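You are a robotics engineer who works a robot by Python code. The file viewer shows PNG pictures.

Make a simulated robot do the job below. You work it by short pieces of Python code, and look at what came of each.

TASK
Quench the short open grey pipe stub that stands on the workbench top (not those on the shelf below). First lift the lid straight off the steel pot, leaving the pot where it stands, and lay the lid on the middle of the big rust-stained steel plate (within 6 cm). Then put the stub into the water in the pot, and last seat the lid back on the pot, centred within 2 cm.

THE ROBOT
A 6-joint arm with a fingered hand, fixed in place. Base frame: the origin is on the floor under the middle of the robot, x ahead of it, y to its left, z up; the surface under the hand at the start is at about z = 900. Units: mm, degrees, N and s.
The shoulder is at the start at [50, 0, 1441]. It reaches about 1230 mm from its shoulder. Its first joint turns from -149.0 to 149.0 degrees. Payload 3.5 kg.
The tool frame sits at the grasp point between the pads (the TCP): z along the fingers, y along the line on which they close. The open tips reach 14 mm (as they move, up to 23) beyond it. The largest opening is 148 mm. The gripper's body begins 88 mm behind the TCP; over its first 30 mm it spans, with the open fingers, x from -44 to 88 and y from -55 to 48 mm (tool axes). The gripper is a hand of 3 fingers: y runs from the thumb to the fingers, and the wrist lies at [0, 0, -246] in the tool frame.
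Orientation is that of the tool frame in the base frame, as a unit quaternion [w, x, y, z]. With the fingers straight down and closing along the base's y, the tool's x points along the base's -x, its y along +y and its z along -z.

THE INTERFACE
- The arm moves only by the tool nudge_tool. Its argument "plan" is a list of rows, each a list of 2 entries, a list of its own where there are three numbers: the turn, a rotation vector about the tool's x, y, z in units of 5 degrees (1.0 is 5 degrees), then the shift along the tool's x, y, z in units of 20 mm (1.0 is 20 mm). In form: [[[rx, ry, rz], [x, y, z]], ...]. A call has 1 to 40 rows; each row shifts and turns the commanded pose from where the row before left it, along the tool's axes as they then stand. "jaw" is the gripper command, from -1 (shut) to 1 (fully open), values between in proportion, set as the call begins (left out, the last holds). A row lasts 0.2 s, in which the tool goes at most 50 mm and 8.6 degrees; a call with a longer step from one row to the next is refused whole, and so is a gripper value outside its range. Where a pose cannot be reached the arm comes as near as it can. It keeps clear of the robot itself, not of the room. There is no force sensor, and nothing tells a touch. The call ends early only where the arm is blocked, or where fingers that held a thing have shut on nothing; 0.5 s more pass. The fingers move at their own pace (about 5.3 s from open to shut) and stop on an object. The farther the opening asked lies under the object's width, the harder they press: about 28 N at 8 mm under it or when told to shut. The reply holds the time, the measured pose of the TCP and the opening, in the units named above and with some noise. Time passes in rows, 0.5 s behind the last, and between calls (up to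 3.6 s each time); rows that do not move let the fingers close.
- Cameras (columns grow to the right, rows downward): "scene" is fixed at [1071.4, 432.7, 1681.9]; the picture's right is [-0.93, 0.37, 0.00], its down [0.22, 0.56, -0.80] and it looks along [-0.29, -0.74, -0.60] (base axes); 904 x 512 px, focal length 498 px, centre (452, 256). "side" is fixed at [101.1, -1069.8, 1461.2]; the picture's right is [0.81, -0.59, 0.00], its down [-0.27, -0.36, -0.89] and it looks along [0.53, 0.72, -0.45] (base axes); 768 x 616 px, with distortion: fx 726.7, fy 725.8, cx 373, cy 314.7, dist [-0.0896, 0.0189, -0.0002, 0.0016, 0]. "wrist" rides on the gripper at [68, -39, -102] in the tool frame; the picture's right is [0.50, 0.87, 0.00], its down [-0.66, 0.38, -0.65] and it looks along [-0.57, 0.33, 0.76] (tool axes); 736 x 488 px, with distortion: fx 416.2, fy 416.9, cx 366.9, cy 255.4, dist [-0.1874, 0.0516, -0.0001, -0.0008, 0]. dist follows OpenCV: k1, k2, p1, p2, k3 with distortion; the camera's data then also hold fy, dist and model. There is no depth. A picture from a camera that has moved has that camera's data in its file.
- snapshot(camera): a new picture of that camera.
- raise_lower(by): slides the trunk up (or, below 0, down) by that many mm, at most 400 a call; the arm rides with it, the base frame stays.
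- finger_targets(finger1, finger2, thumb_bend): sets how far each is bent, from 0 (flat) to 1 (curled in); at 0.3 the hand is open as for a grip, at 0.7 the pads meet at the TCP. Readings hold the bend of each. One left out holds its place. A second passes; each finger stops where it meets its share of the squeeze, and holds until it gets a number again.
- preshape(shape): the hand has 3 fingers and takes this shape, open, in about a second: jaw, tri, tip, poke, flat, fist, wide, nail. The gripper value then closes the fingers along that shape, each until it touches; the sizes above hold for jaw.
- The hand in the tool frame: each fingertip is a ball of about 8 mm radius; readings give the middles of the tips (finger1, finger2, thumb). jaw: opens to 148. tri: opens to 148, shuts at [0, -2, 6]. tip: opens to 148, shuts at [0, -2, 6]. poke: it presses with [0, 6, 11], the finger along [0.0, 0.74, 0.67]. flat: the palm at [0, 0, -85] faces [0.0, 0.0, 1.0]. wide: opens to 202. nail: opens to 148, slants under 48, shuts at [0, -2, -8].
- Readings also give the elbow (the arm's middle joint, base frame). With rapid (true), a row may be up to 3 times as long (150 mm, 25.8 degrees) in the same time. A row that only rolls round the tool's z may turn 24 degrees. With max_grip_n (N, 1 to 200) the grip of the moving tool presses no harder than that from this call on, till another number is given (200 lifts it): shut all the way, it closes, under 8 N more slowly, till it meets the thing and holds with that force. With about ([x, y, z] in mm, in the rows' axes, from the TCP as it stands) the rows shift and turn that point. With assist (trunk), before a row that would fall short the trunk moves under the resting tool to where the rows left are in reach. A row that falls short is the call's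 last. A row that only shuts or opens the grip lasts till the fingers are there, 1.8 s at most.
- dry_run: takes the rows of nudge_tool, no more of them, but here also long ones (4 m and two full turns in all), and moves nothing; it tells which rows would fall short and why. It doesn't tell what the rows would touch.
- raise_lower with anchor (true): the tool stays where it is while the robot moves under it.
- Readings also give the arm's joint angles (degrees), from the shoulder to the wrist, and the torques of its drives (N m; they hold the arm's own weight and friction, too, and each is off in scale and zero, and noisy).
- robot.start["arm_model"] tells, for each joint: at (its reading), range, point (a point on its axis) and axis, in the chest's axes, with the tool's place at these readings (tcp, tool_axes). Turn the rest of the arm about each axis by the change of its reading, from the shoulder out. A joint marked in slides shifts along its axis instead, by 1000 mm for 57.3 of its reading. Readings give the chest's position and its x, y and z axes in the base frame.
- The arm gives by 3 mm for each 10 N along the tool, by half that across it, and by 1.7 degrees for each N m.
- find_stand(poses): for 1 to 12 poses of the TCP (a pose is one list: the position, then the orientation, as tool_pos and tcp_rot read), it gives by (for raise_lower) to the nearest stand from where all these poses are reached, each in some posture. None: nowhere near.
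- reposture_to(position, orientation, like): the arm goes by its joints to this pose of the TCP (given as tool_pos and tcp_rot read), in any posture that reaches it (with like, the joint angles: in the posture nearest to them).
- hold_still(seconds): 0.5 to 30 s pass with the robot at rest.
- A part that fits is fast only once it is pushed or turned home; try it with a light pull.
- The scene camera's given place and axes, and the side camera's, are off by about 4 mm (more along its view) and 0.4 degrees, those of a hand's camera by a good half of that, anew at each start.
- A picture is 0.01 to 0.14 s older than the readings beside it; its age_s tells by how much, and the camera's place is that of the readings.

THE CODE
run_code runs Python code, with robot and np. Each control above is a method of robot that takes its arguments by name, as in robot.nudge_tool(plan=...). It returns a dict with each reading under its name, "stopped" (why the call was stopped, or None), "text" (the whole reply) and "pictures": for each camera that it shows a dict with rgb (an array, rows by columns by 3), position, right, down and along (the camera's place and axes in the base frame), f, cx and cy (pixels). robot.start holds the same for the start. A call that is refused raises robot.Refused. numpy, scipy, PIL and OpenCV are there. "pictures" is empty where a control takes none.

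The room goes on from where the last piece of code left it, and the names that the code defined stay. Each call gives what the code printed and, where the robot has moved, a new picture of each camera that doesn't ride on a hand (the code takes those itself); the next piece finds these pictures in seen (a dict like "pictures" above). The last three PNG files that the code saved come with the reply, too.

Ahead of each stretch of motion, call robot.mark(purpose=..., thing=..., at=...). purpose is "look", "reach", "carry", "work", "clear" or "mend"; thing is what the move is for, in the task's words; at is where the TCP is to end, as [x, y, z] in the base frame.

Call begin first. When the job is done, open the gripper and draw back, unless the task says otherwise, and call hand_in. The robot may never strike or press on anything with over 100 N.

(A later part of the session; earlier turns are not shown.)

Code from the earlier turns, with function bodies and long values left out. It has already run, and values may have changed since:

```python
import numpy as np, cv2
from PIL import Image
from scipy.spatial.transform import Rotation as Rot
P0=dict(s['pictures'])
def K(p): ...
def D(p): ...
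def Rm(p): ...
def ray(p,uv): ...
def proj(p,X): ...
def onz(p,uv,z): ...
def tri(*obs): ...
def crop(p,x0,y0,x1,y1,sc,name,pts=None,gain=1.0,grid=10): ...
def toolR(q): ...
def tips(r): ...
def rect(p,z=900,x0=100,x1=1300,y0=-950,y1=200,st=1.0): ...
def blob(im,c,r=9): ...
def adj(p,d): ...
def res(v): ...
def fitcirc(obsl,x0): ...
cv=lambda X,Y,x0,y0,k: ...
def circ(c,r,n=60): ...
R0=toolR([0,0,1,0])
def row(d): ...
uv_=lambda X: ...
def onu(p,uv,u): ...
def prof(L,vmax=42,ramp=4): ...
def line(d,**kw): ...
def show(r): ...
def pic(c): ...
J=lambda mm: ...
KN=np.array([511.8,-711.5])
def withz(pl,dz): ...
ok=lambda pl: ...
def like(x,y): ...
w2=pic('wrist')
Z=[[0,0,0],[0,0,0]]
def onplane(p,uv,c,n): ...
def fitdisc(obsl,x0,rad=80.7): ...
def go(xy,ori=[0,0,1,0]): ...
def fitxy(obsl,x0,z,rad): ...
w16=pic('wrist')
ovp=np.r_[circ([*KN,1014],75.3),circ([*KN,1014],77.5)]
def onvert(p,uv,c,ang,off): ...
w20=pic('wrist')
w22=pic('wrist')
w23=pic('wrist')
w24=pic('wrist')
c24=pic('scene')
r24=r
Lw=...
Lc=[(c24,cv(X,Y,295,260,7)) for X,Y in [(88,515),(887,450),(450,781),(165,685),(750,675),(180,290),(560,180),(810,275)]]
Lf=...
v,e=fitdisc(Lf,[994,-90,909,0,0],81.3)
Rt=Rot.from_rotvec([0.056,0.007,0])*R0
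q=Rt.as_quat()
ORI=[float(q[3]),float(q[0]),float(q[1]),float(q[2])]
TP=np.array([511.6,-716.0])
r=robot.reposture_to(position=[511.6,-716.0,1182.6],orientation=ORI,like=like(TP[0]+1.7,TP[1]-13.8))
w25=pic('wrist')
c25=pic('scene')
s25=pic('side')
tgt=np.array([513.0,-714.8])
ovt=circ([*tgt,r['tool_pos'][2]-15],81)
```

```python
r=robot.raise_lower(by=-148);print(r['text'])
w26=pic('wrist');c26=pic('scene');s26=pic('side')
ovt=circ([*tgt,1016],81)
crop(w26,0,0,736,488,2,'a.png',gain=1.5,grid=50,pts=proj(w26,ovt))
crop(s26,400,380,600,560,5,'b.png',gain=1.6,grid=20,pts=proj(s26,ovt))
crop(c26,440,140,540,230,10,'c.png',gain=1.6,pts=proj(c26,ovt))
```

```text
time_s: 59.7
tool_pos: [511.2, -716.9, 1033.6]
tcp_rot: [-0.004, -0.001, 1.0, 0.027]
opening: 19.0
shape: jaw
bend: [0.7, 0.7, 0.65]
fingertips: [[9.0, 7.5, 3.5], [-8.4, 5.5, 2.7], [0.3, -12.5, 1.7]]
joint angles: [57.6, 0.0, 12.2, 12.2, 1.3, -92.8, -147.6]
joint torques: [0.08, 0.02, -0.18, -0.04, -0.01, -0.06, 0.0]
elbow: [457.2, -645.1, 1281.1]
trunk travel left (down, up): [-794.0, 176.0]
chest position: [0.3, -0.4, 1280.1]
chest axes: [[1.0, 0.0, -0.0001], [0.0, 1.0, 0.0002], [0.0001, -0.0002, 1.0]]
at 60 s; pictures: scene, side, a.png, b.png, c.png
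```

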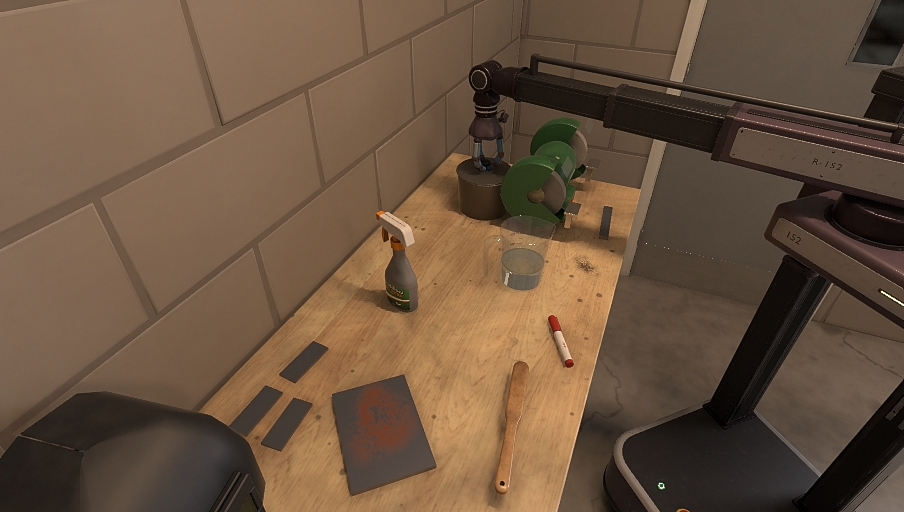

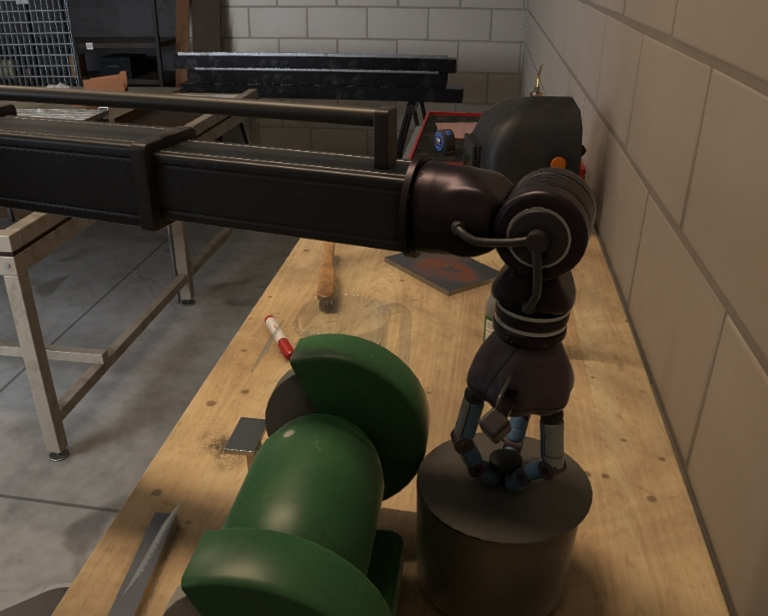

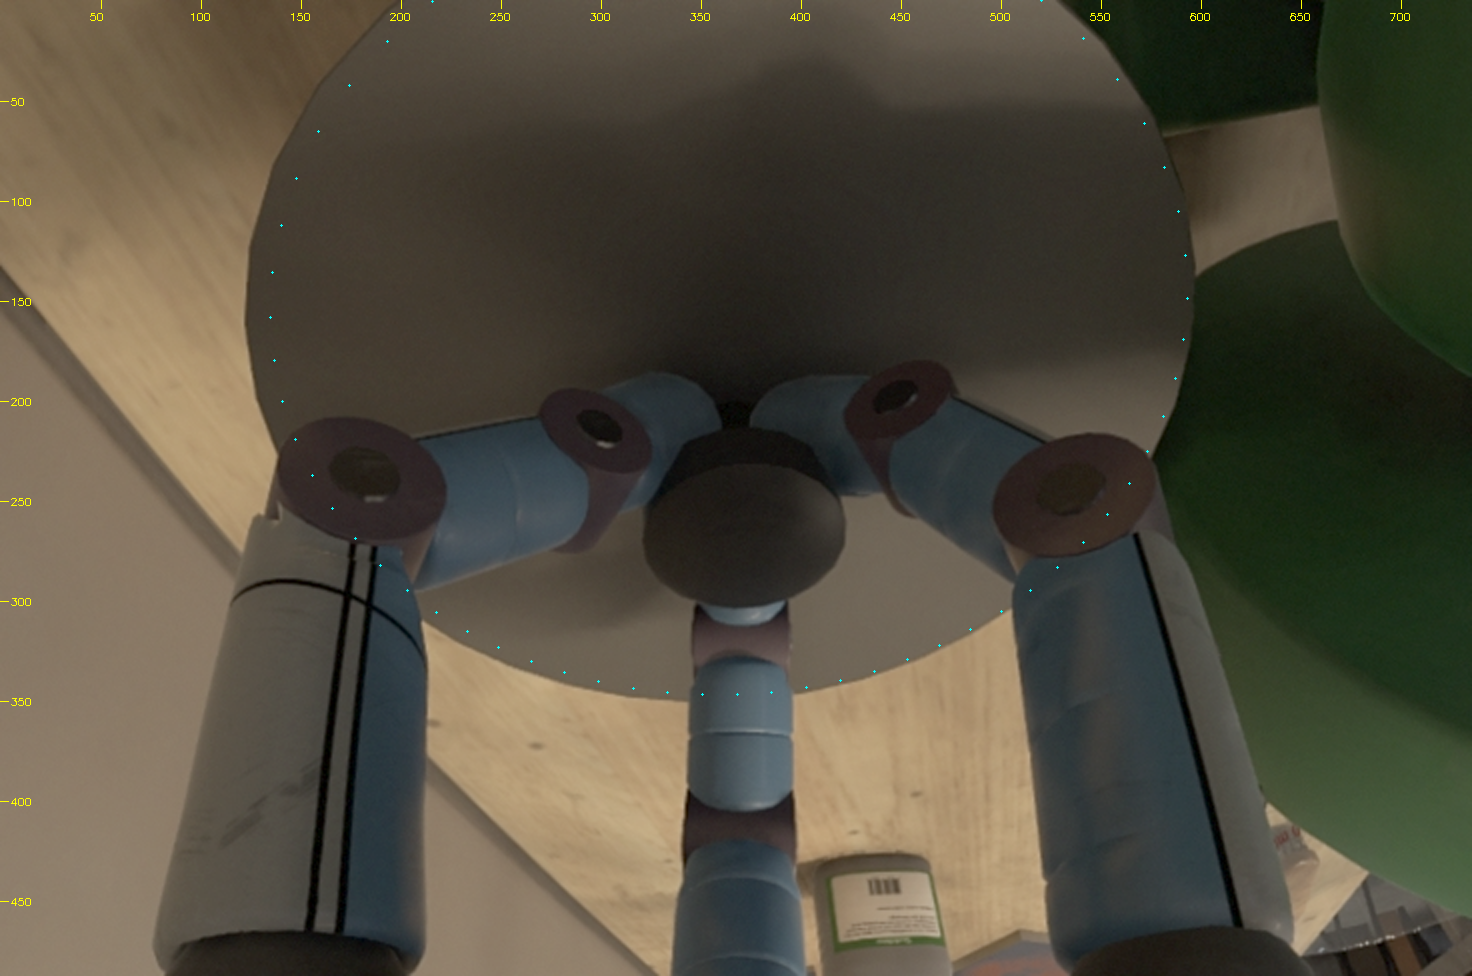

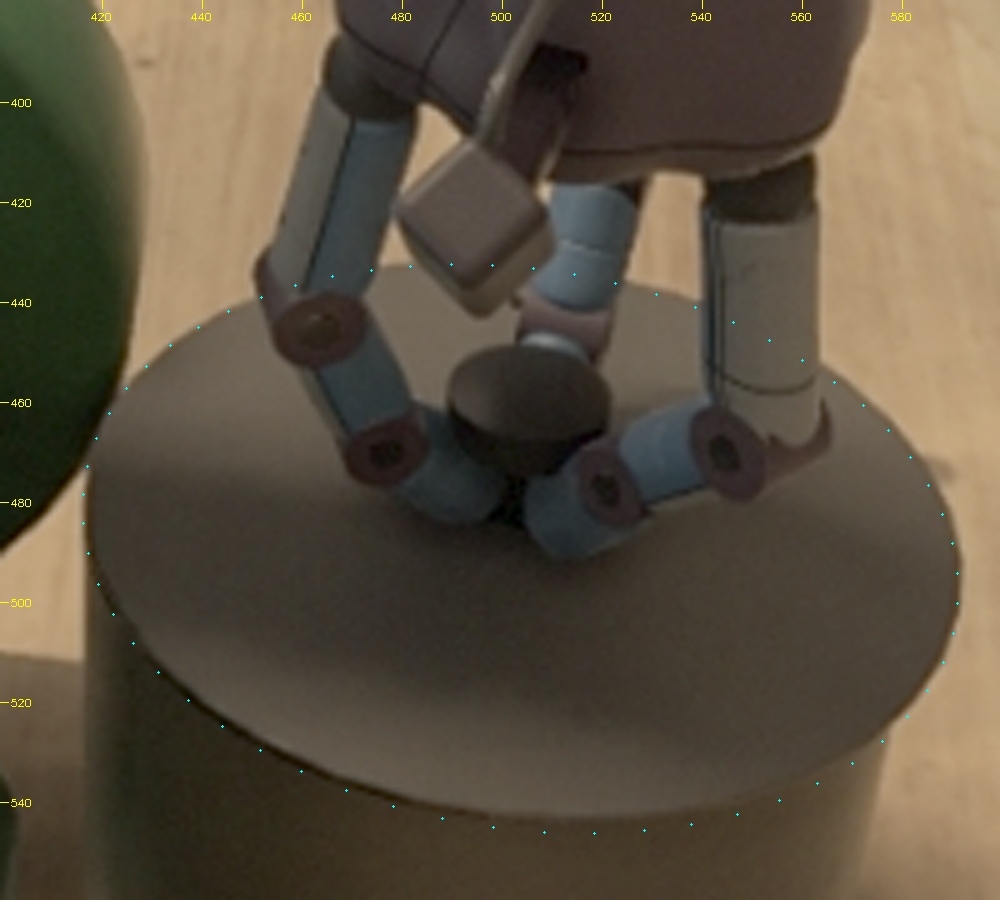

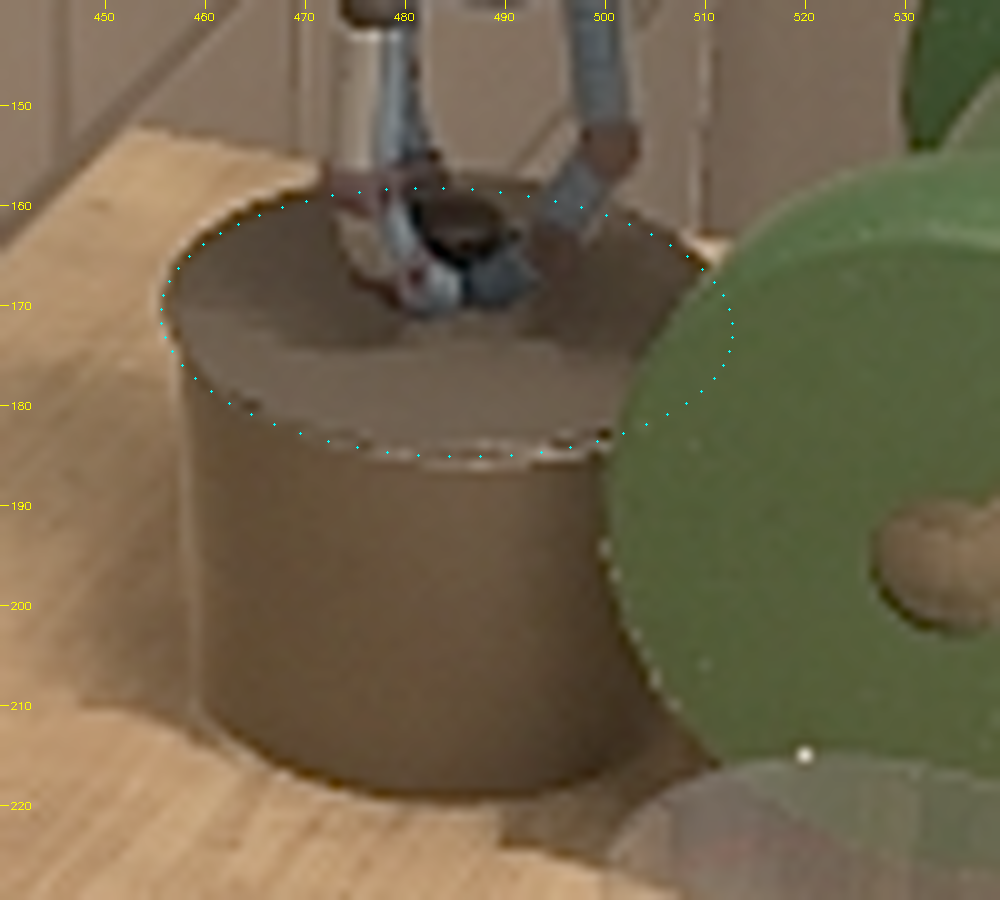

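```python
robot.mark(purpose='clear',thing='lid of the steel pot',at=[511,-716,1180])
r=robot.nudge_tool(plan=[Z],jaw=J(52));print(r['text'])
w27=pic('wrist');c27=pic('scene');s27=pic('side')
ov0=circ([*KN,1016],81)
crop(w27,0,0,736,488,2,'a.png',gain=1.5,grid=50,pts=proj(w27,ov0))
crop(s27,400,380,600,560,5,'b.png',gain=1.6,grid=20,pts=proj(s27,ov0))
crop(c27,440,140,540,230,10,'c.png',gain=1.6,pts=proj(c27,ov0))
```

```text
time_s: 61.4
tool_pos: [510.9, -716.9, 1033.9]
tcp_rot: [-0.004, -0.001, 1.0, 0.025]
opening: 52.2
shape: jaw
bend: [0.56, 0.56, 0.56]
fingertips: [[29.3, 17.1, 6.3], [-29.4, 16.6, 6.2], [-0.5, -34.4, 5.6]]
joint angles: [57.5, 0.0, 12.1, 12.1, 1.2, -92.6, -147.6]
joint torques: [-0.58, 0.04, -0.97, -0.82, 0.14, -0.34, 0.01]
elbow: [457.2, -645.1, 1281.1]
joints allow a turn about the tool's z of: [320.0, -20.0]
trunk travel left (down, up): [-794.0, 176.0]
chest position: [-0.0, -0.1, 1280.1]
chest axes: [[1.0, -0.0001, 0.0002], [0.0001, 1.0, 0.0], [-0.0002, 0.0, 1.0]]
at 61 s; pictures: scene, side, a.png, b.png, c.png
```

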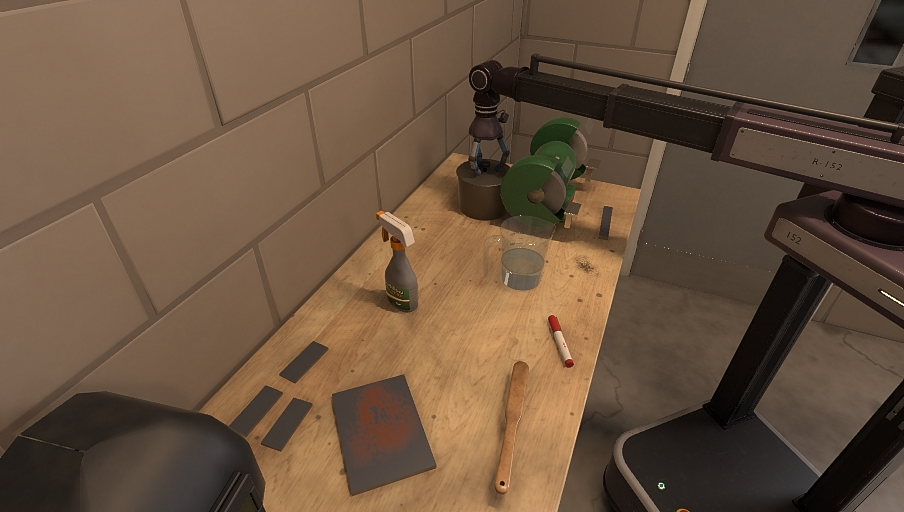

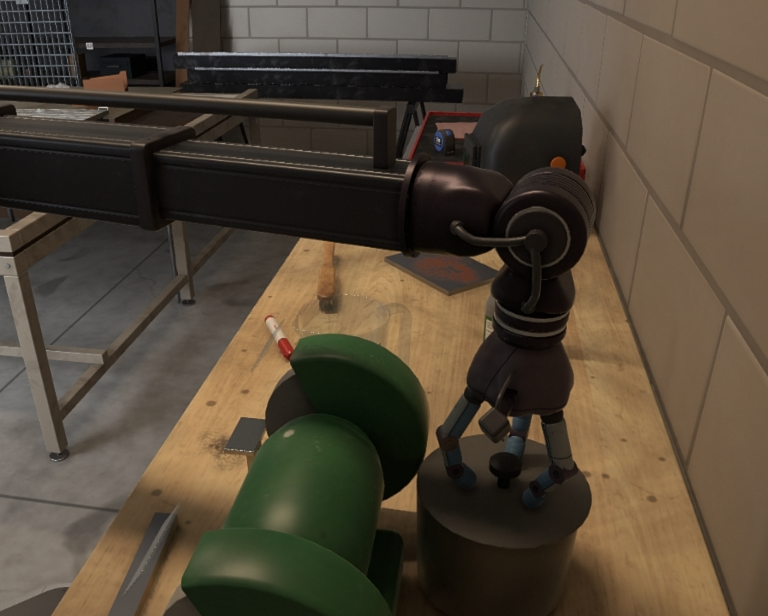

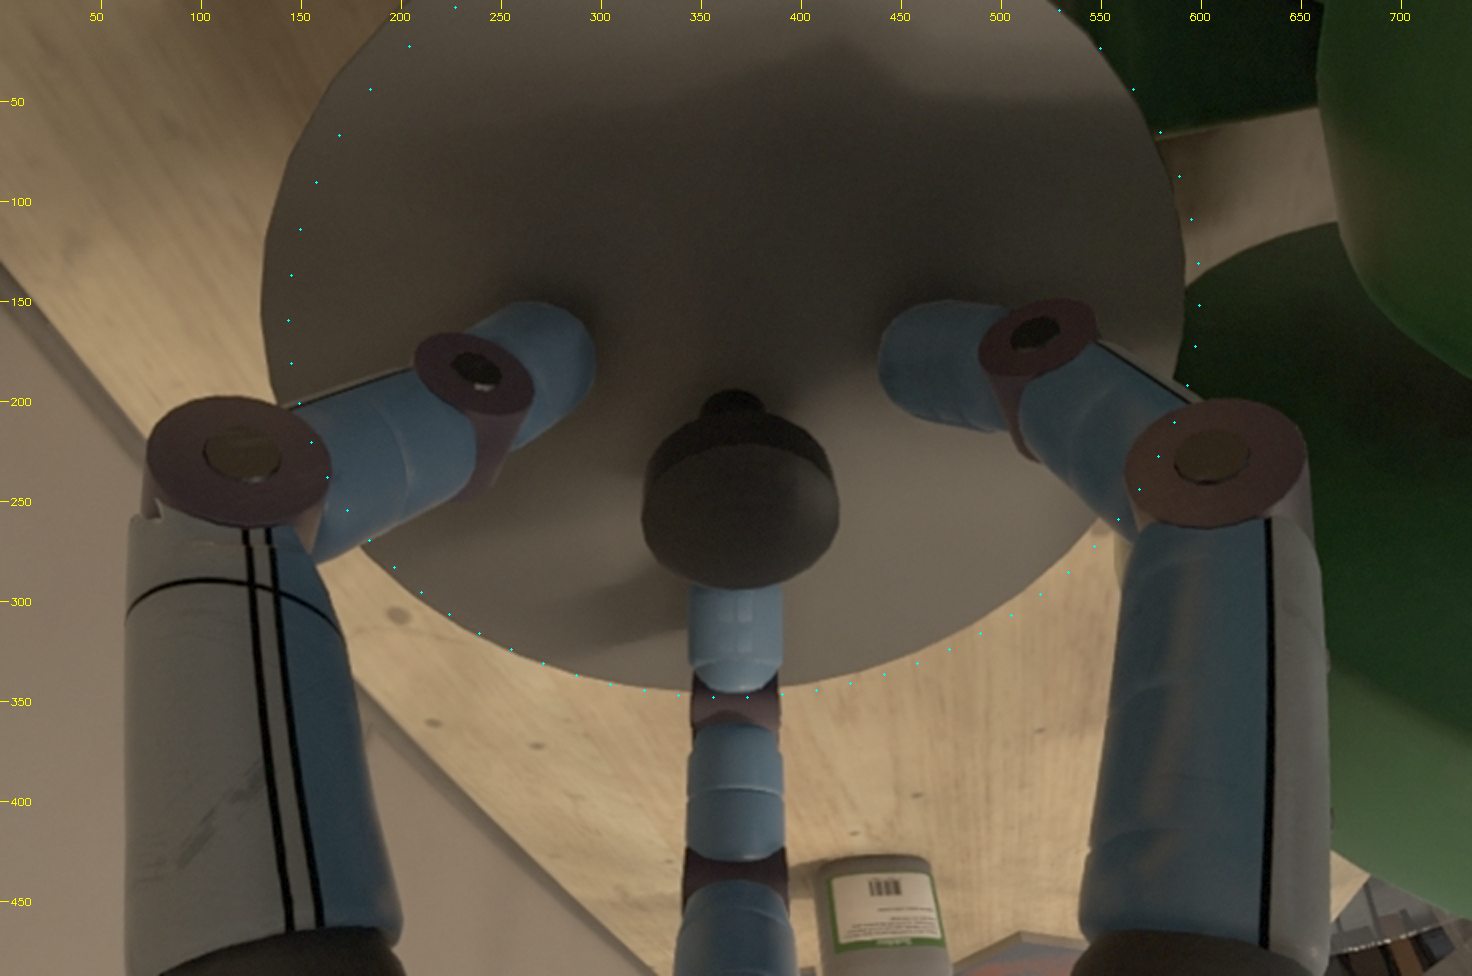

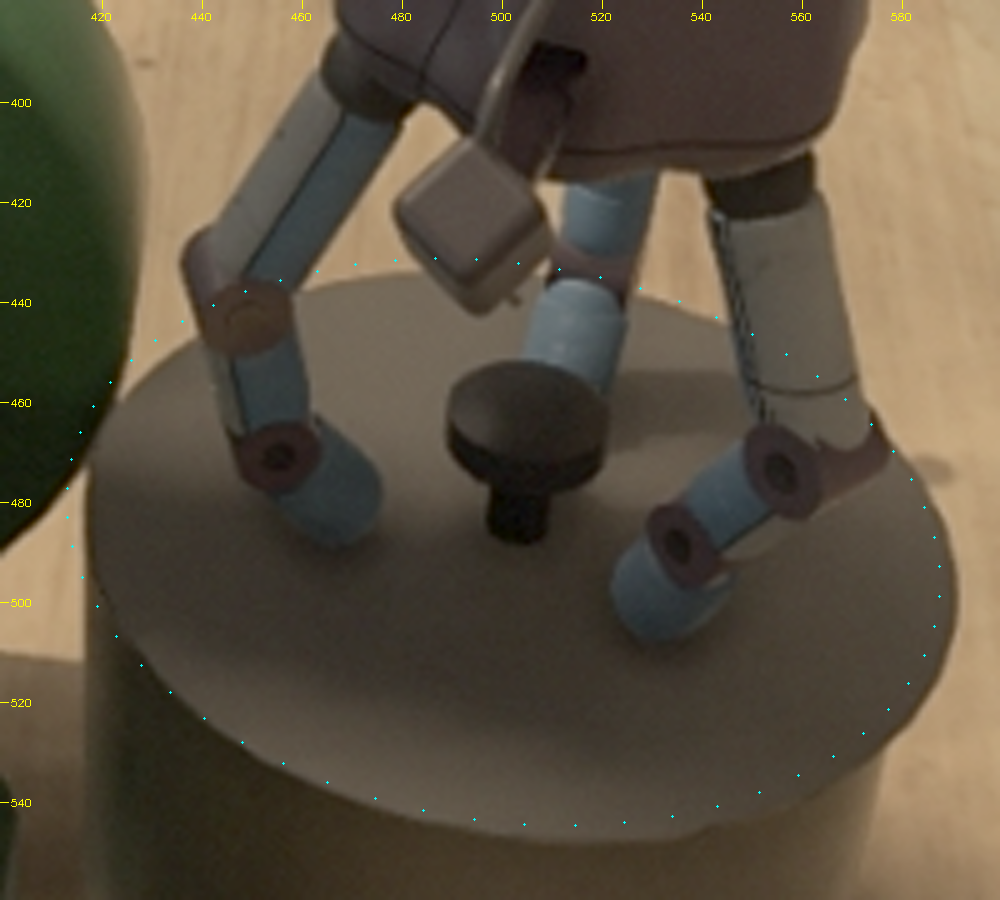

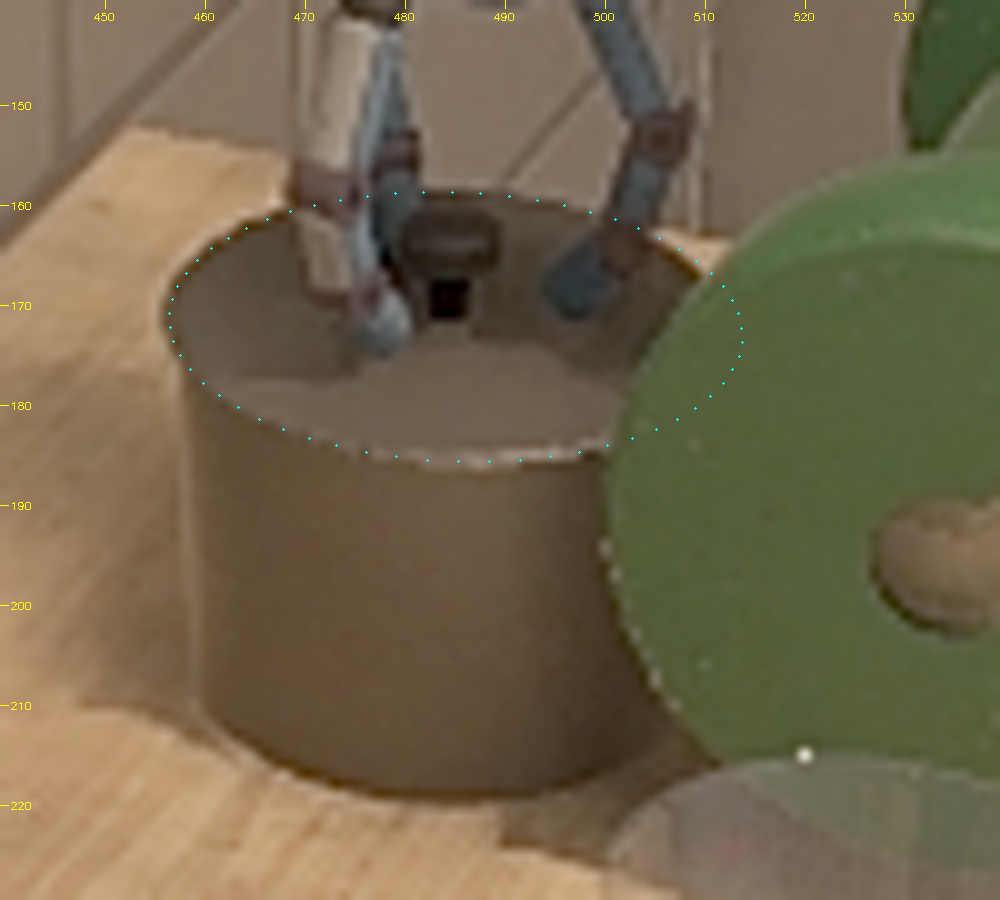

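```python
r=robot.raise_lower(by=155);print(r['text'])
w28=pic('wrist');c28=pic('scene');s28=pic('side')
crop(w28,200,0,560,220,4,'a.png',gain=1.5,grid=50,pts=proj(w28,ov0))
crop(s28,400,415,600,616,5,'b.png',gain=1.6,grid=20,pts=proj(s28,ov0))
d1=(np.abs(c28['rgb'].astype(int)-P0['scene']['rgb']).clip(0,85)*3).astype('u1')
d2=(np.abs(s28['rgb'].astype(int)-P0['side']['rgb']).clip(0,85)*3).astype('u1')
im=np.zeros((616,904+768,3),'u1');im[:512,:904]=d1;im[:,904:]=d2
Image.fromarray(im).save('c.png')
```

```text
time_s: 63.7
tool_pos: [511.6, -716.3, 1189.7]
tcp_rot: [-0.003, -0.001, 1.0, 0.028]
opening: 52.5
shape: jaw
bend: [0.56, 0.56, 0.56]
fingertips: [[29.3, 17.1, 6.3], [-29.4, 16.6, 6.2], [-0.5, -34.4, 5.6]]
joint angles: [57.6, 0.0, 12.2, 12.2, 1.3, -92.9, -147.6]
joint torques: [0.02, 0.04, 0.32, 0.29, -0.04, -0.01, 0.0]
elbow: [459.5, -642.2, 1434.5]
trunk travel left (down, up): [-949.0, 21.0]
chest position: [-0.1, 0.1, 1434.1]
chest axes: [[1.0, 0.0, 0.0], [0.0, 1.0, 0.0001], [0.0, -0.0001, 1.0]]
at 64 s; pictures: scene, side, a.png, b.png, c.png
```

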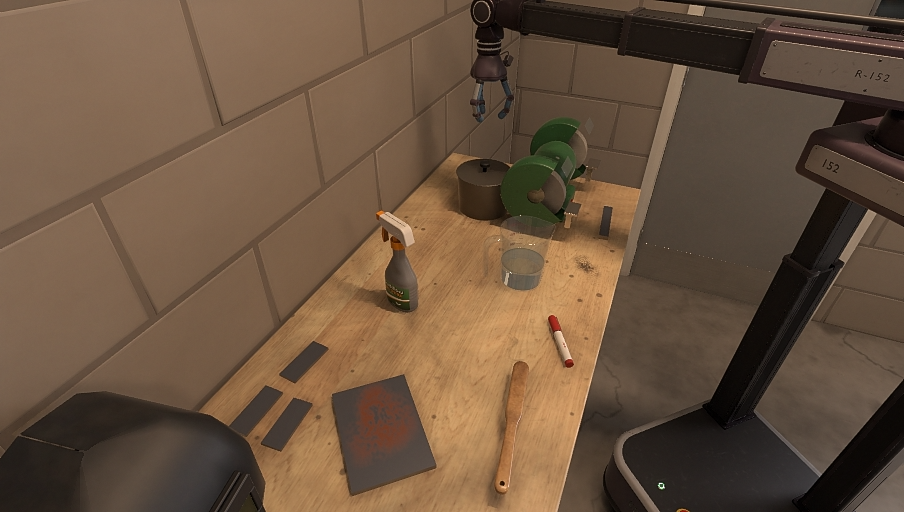

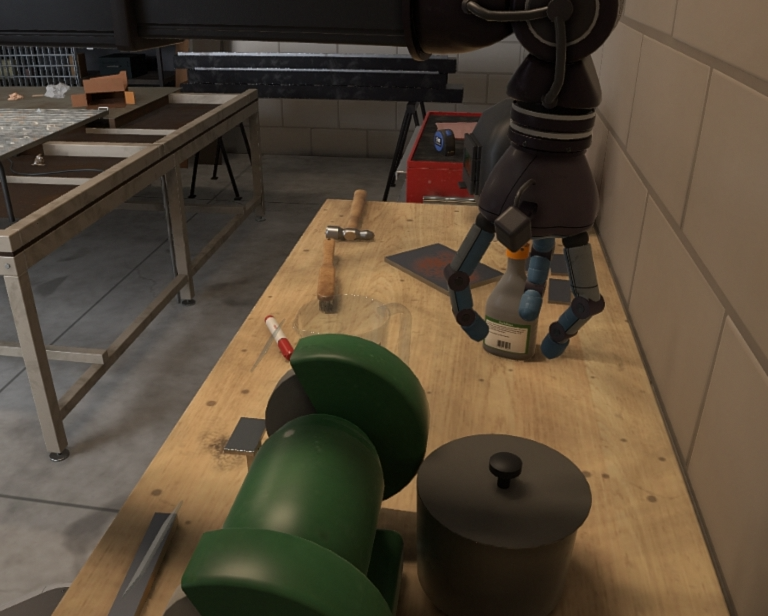

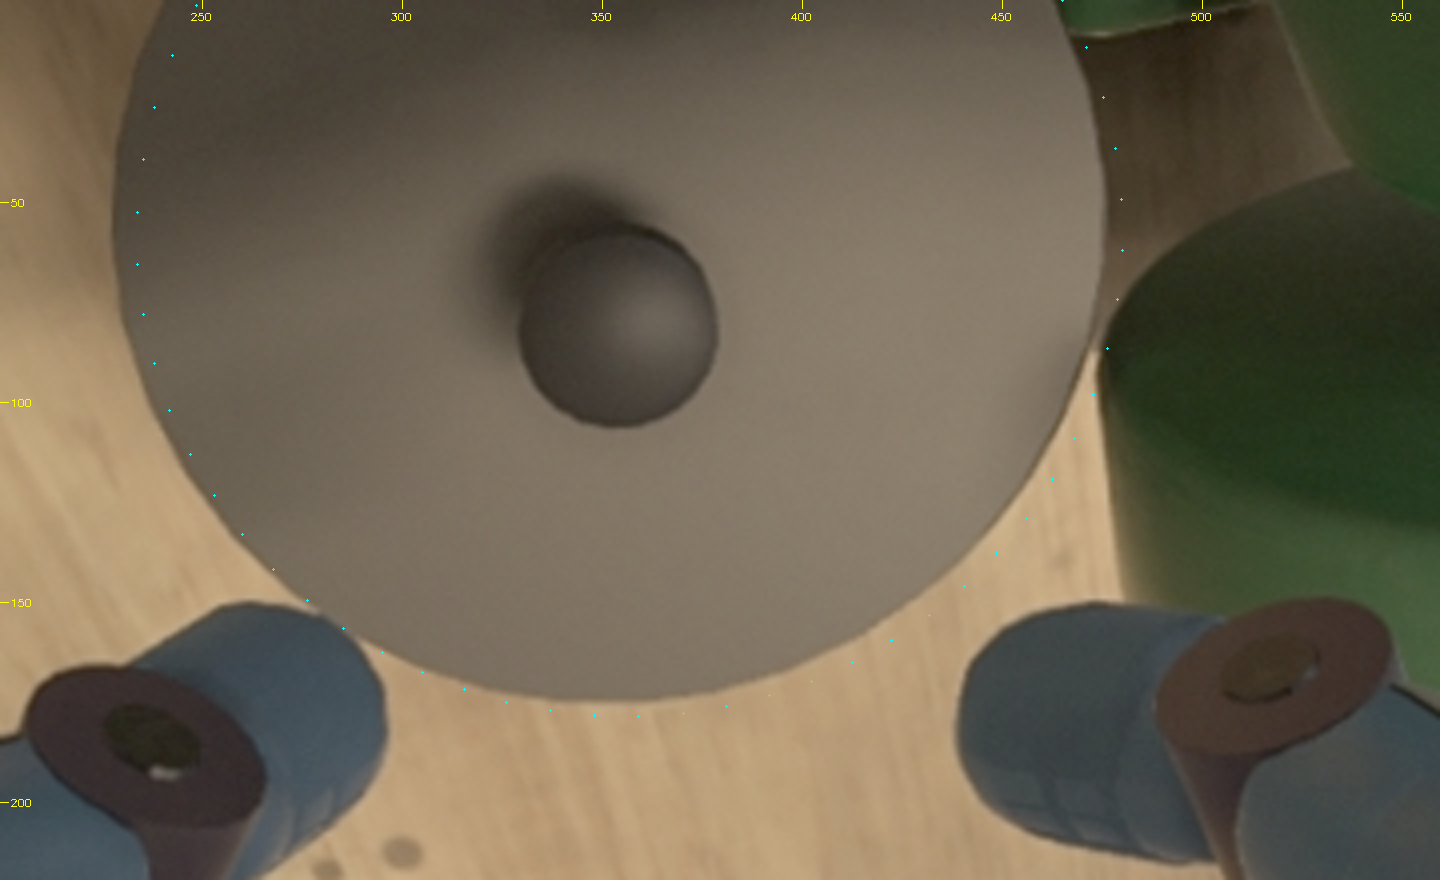

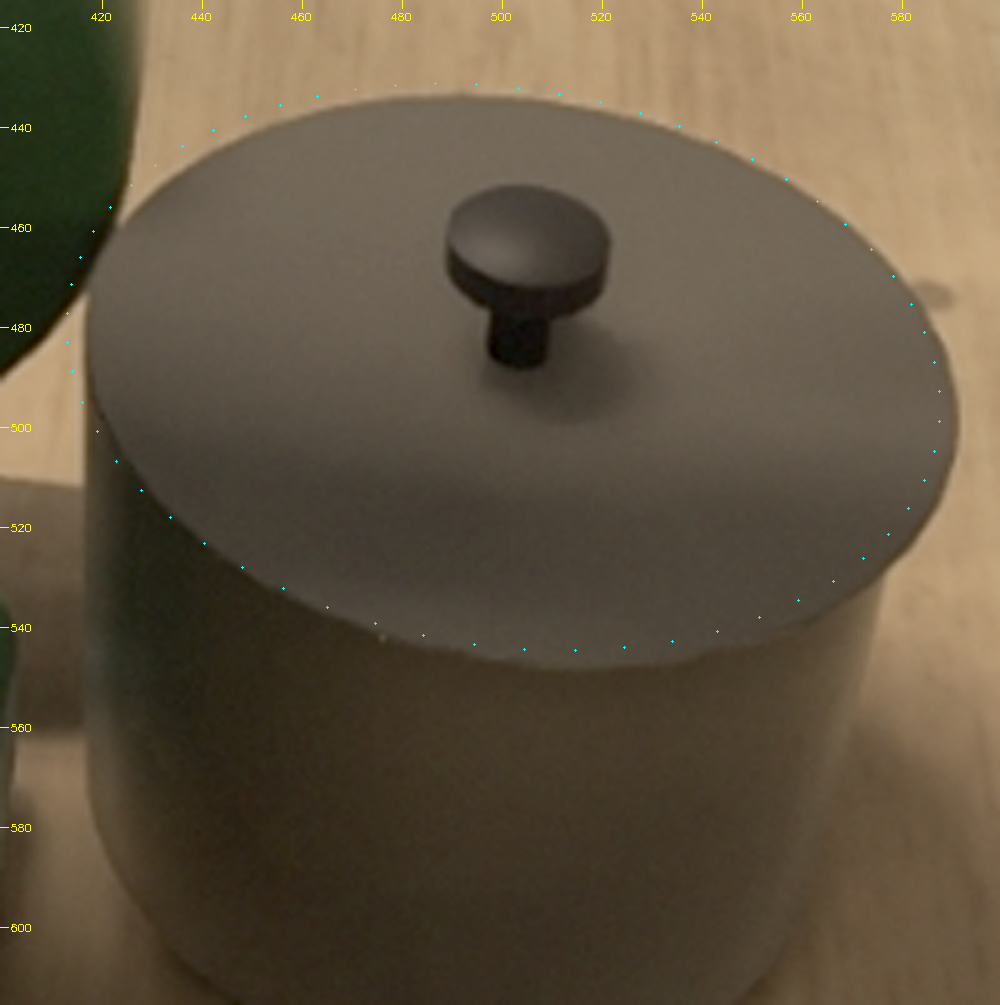

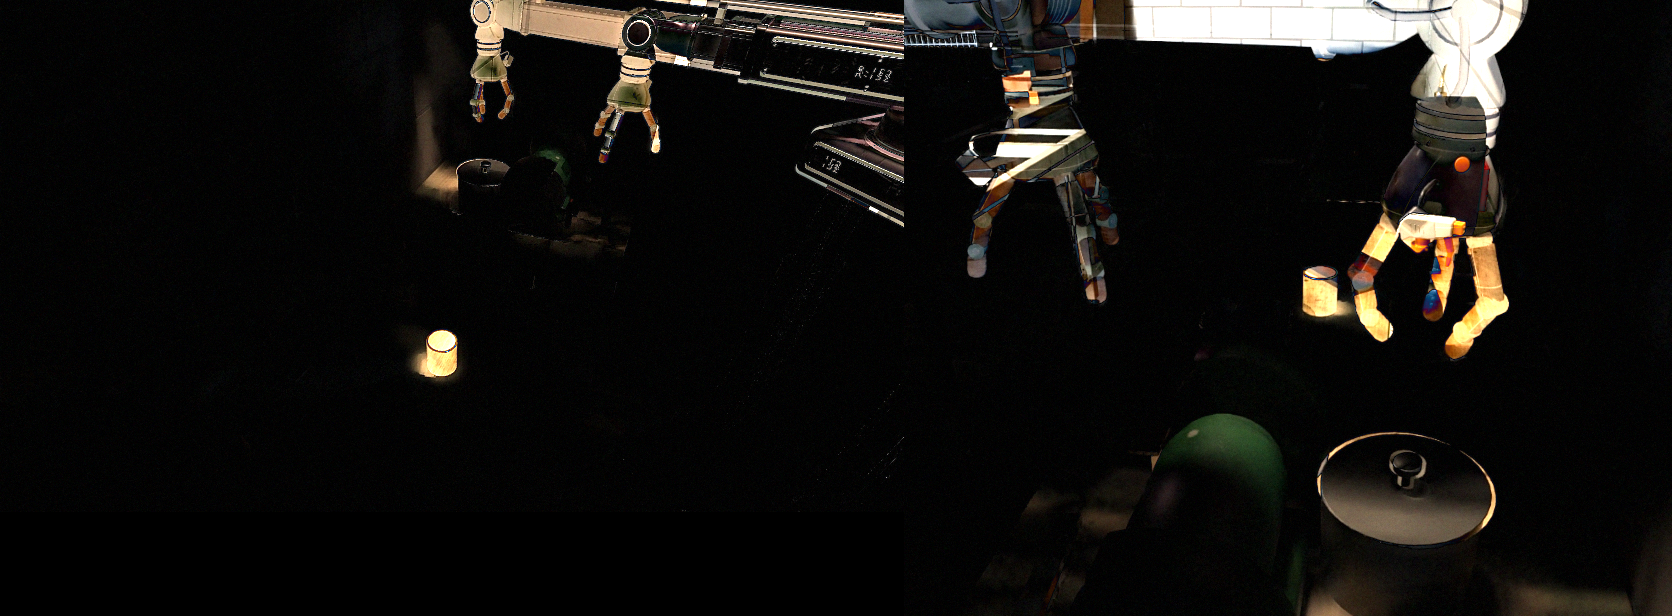

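```python
Le=[(w28,cv(X,Y,200,0,4)) for X,Y in [(111,230),(163,2),(1105,220),(1058,2),(600,702),(232,525),(995,525)]]+[(s28,cv(X,Y,400,415,5)) for X,Y in [(86,330),(470,95),(958,420),(580,670),(250,583),(800,622)]]
v,e=fitdisc(Le,[512,-715,1016,0,0],81);print('offset',(v[:2]-KN).round(1),'z',v[2],'tilt deg',np.degrees(np.hypot(*v[3:])).round(2),e)
```

```text
offset [-1.  -4.6] z 1016.103 tilt deg 0.18 1.5
at 64 s; pictures: none, as the robot has not moved
```

Request:
hand_in()

```text
Handed in.
```

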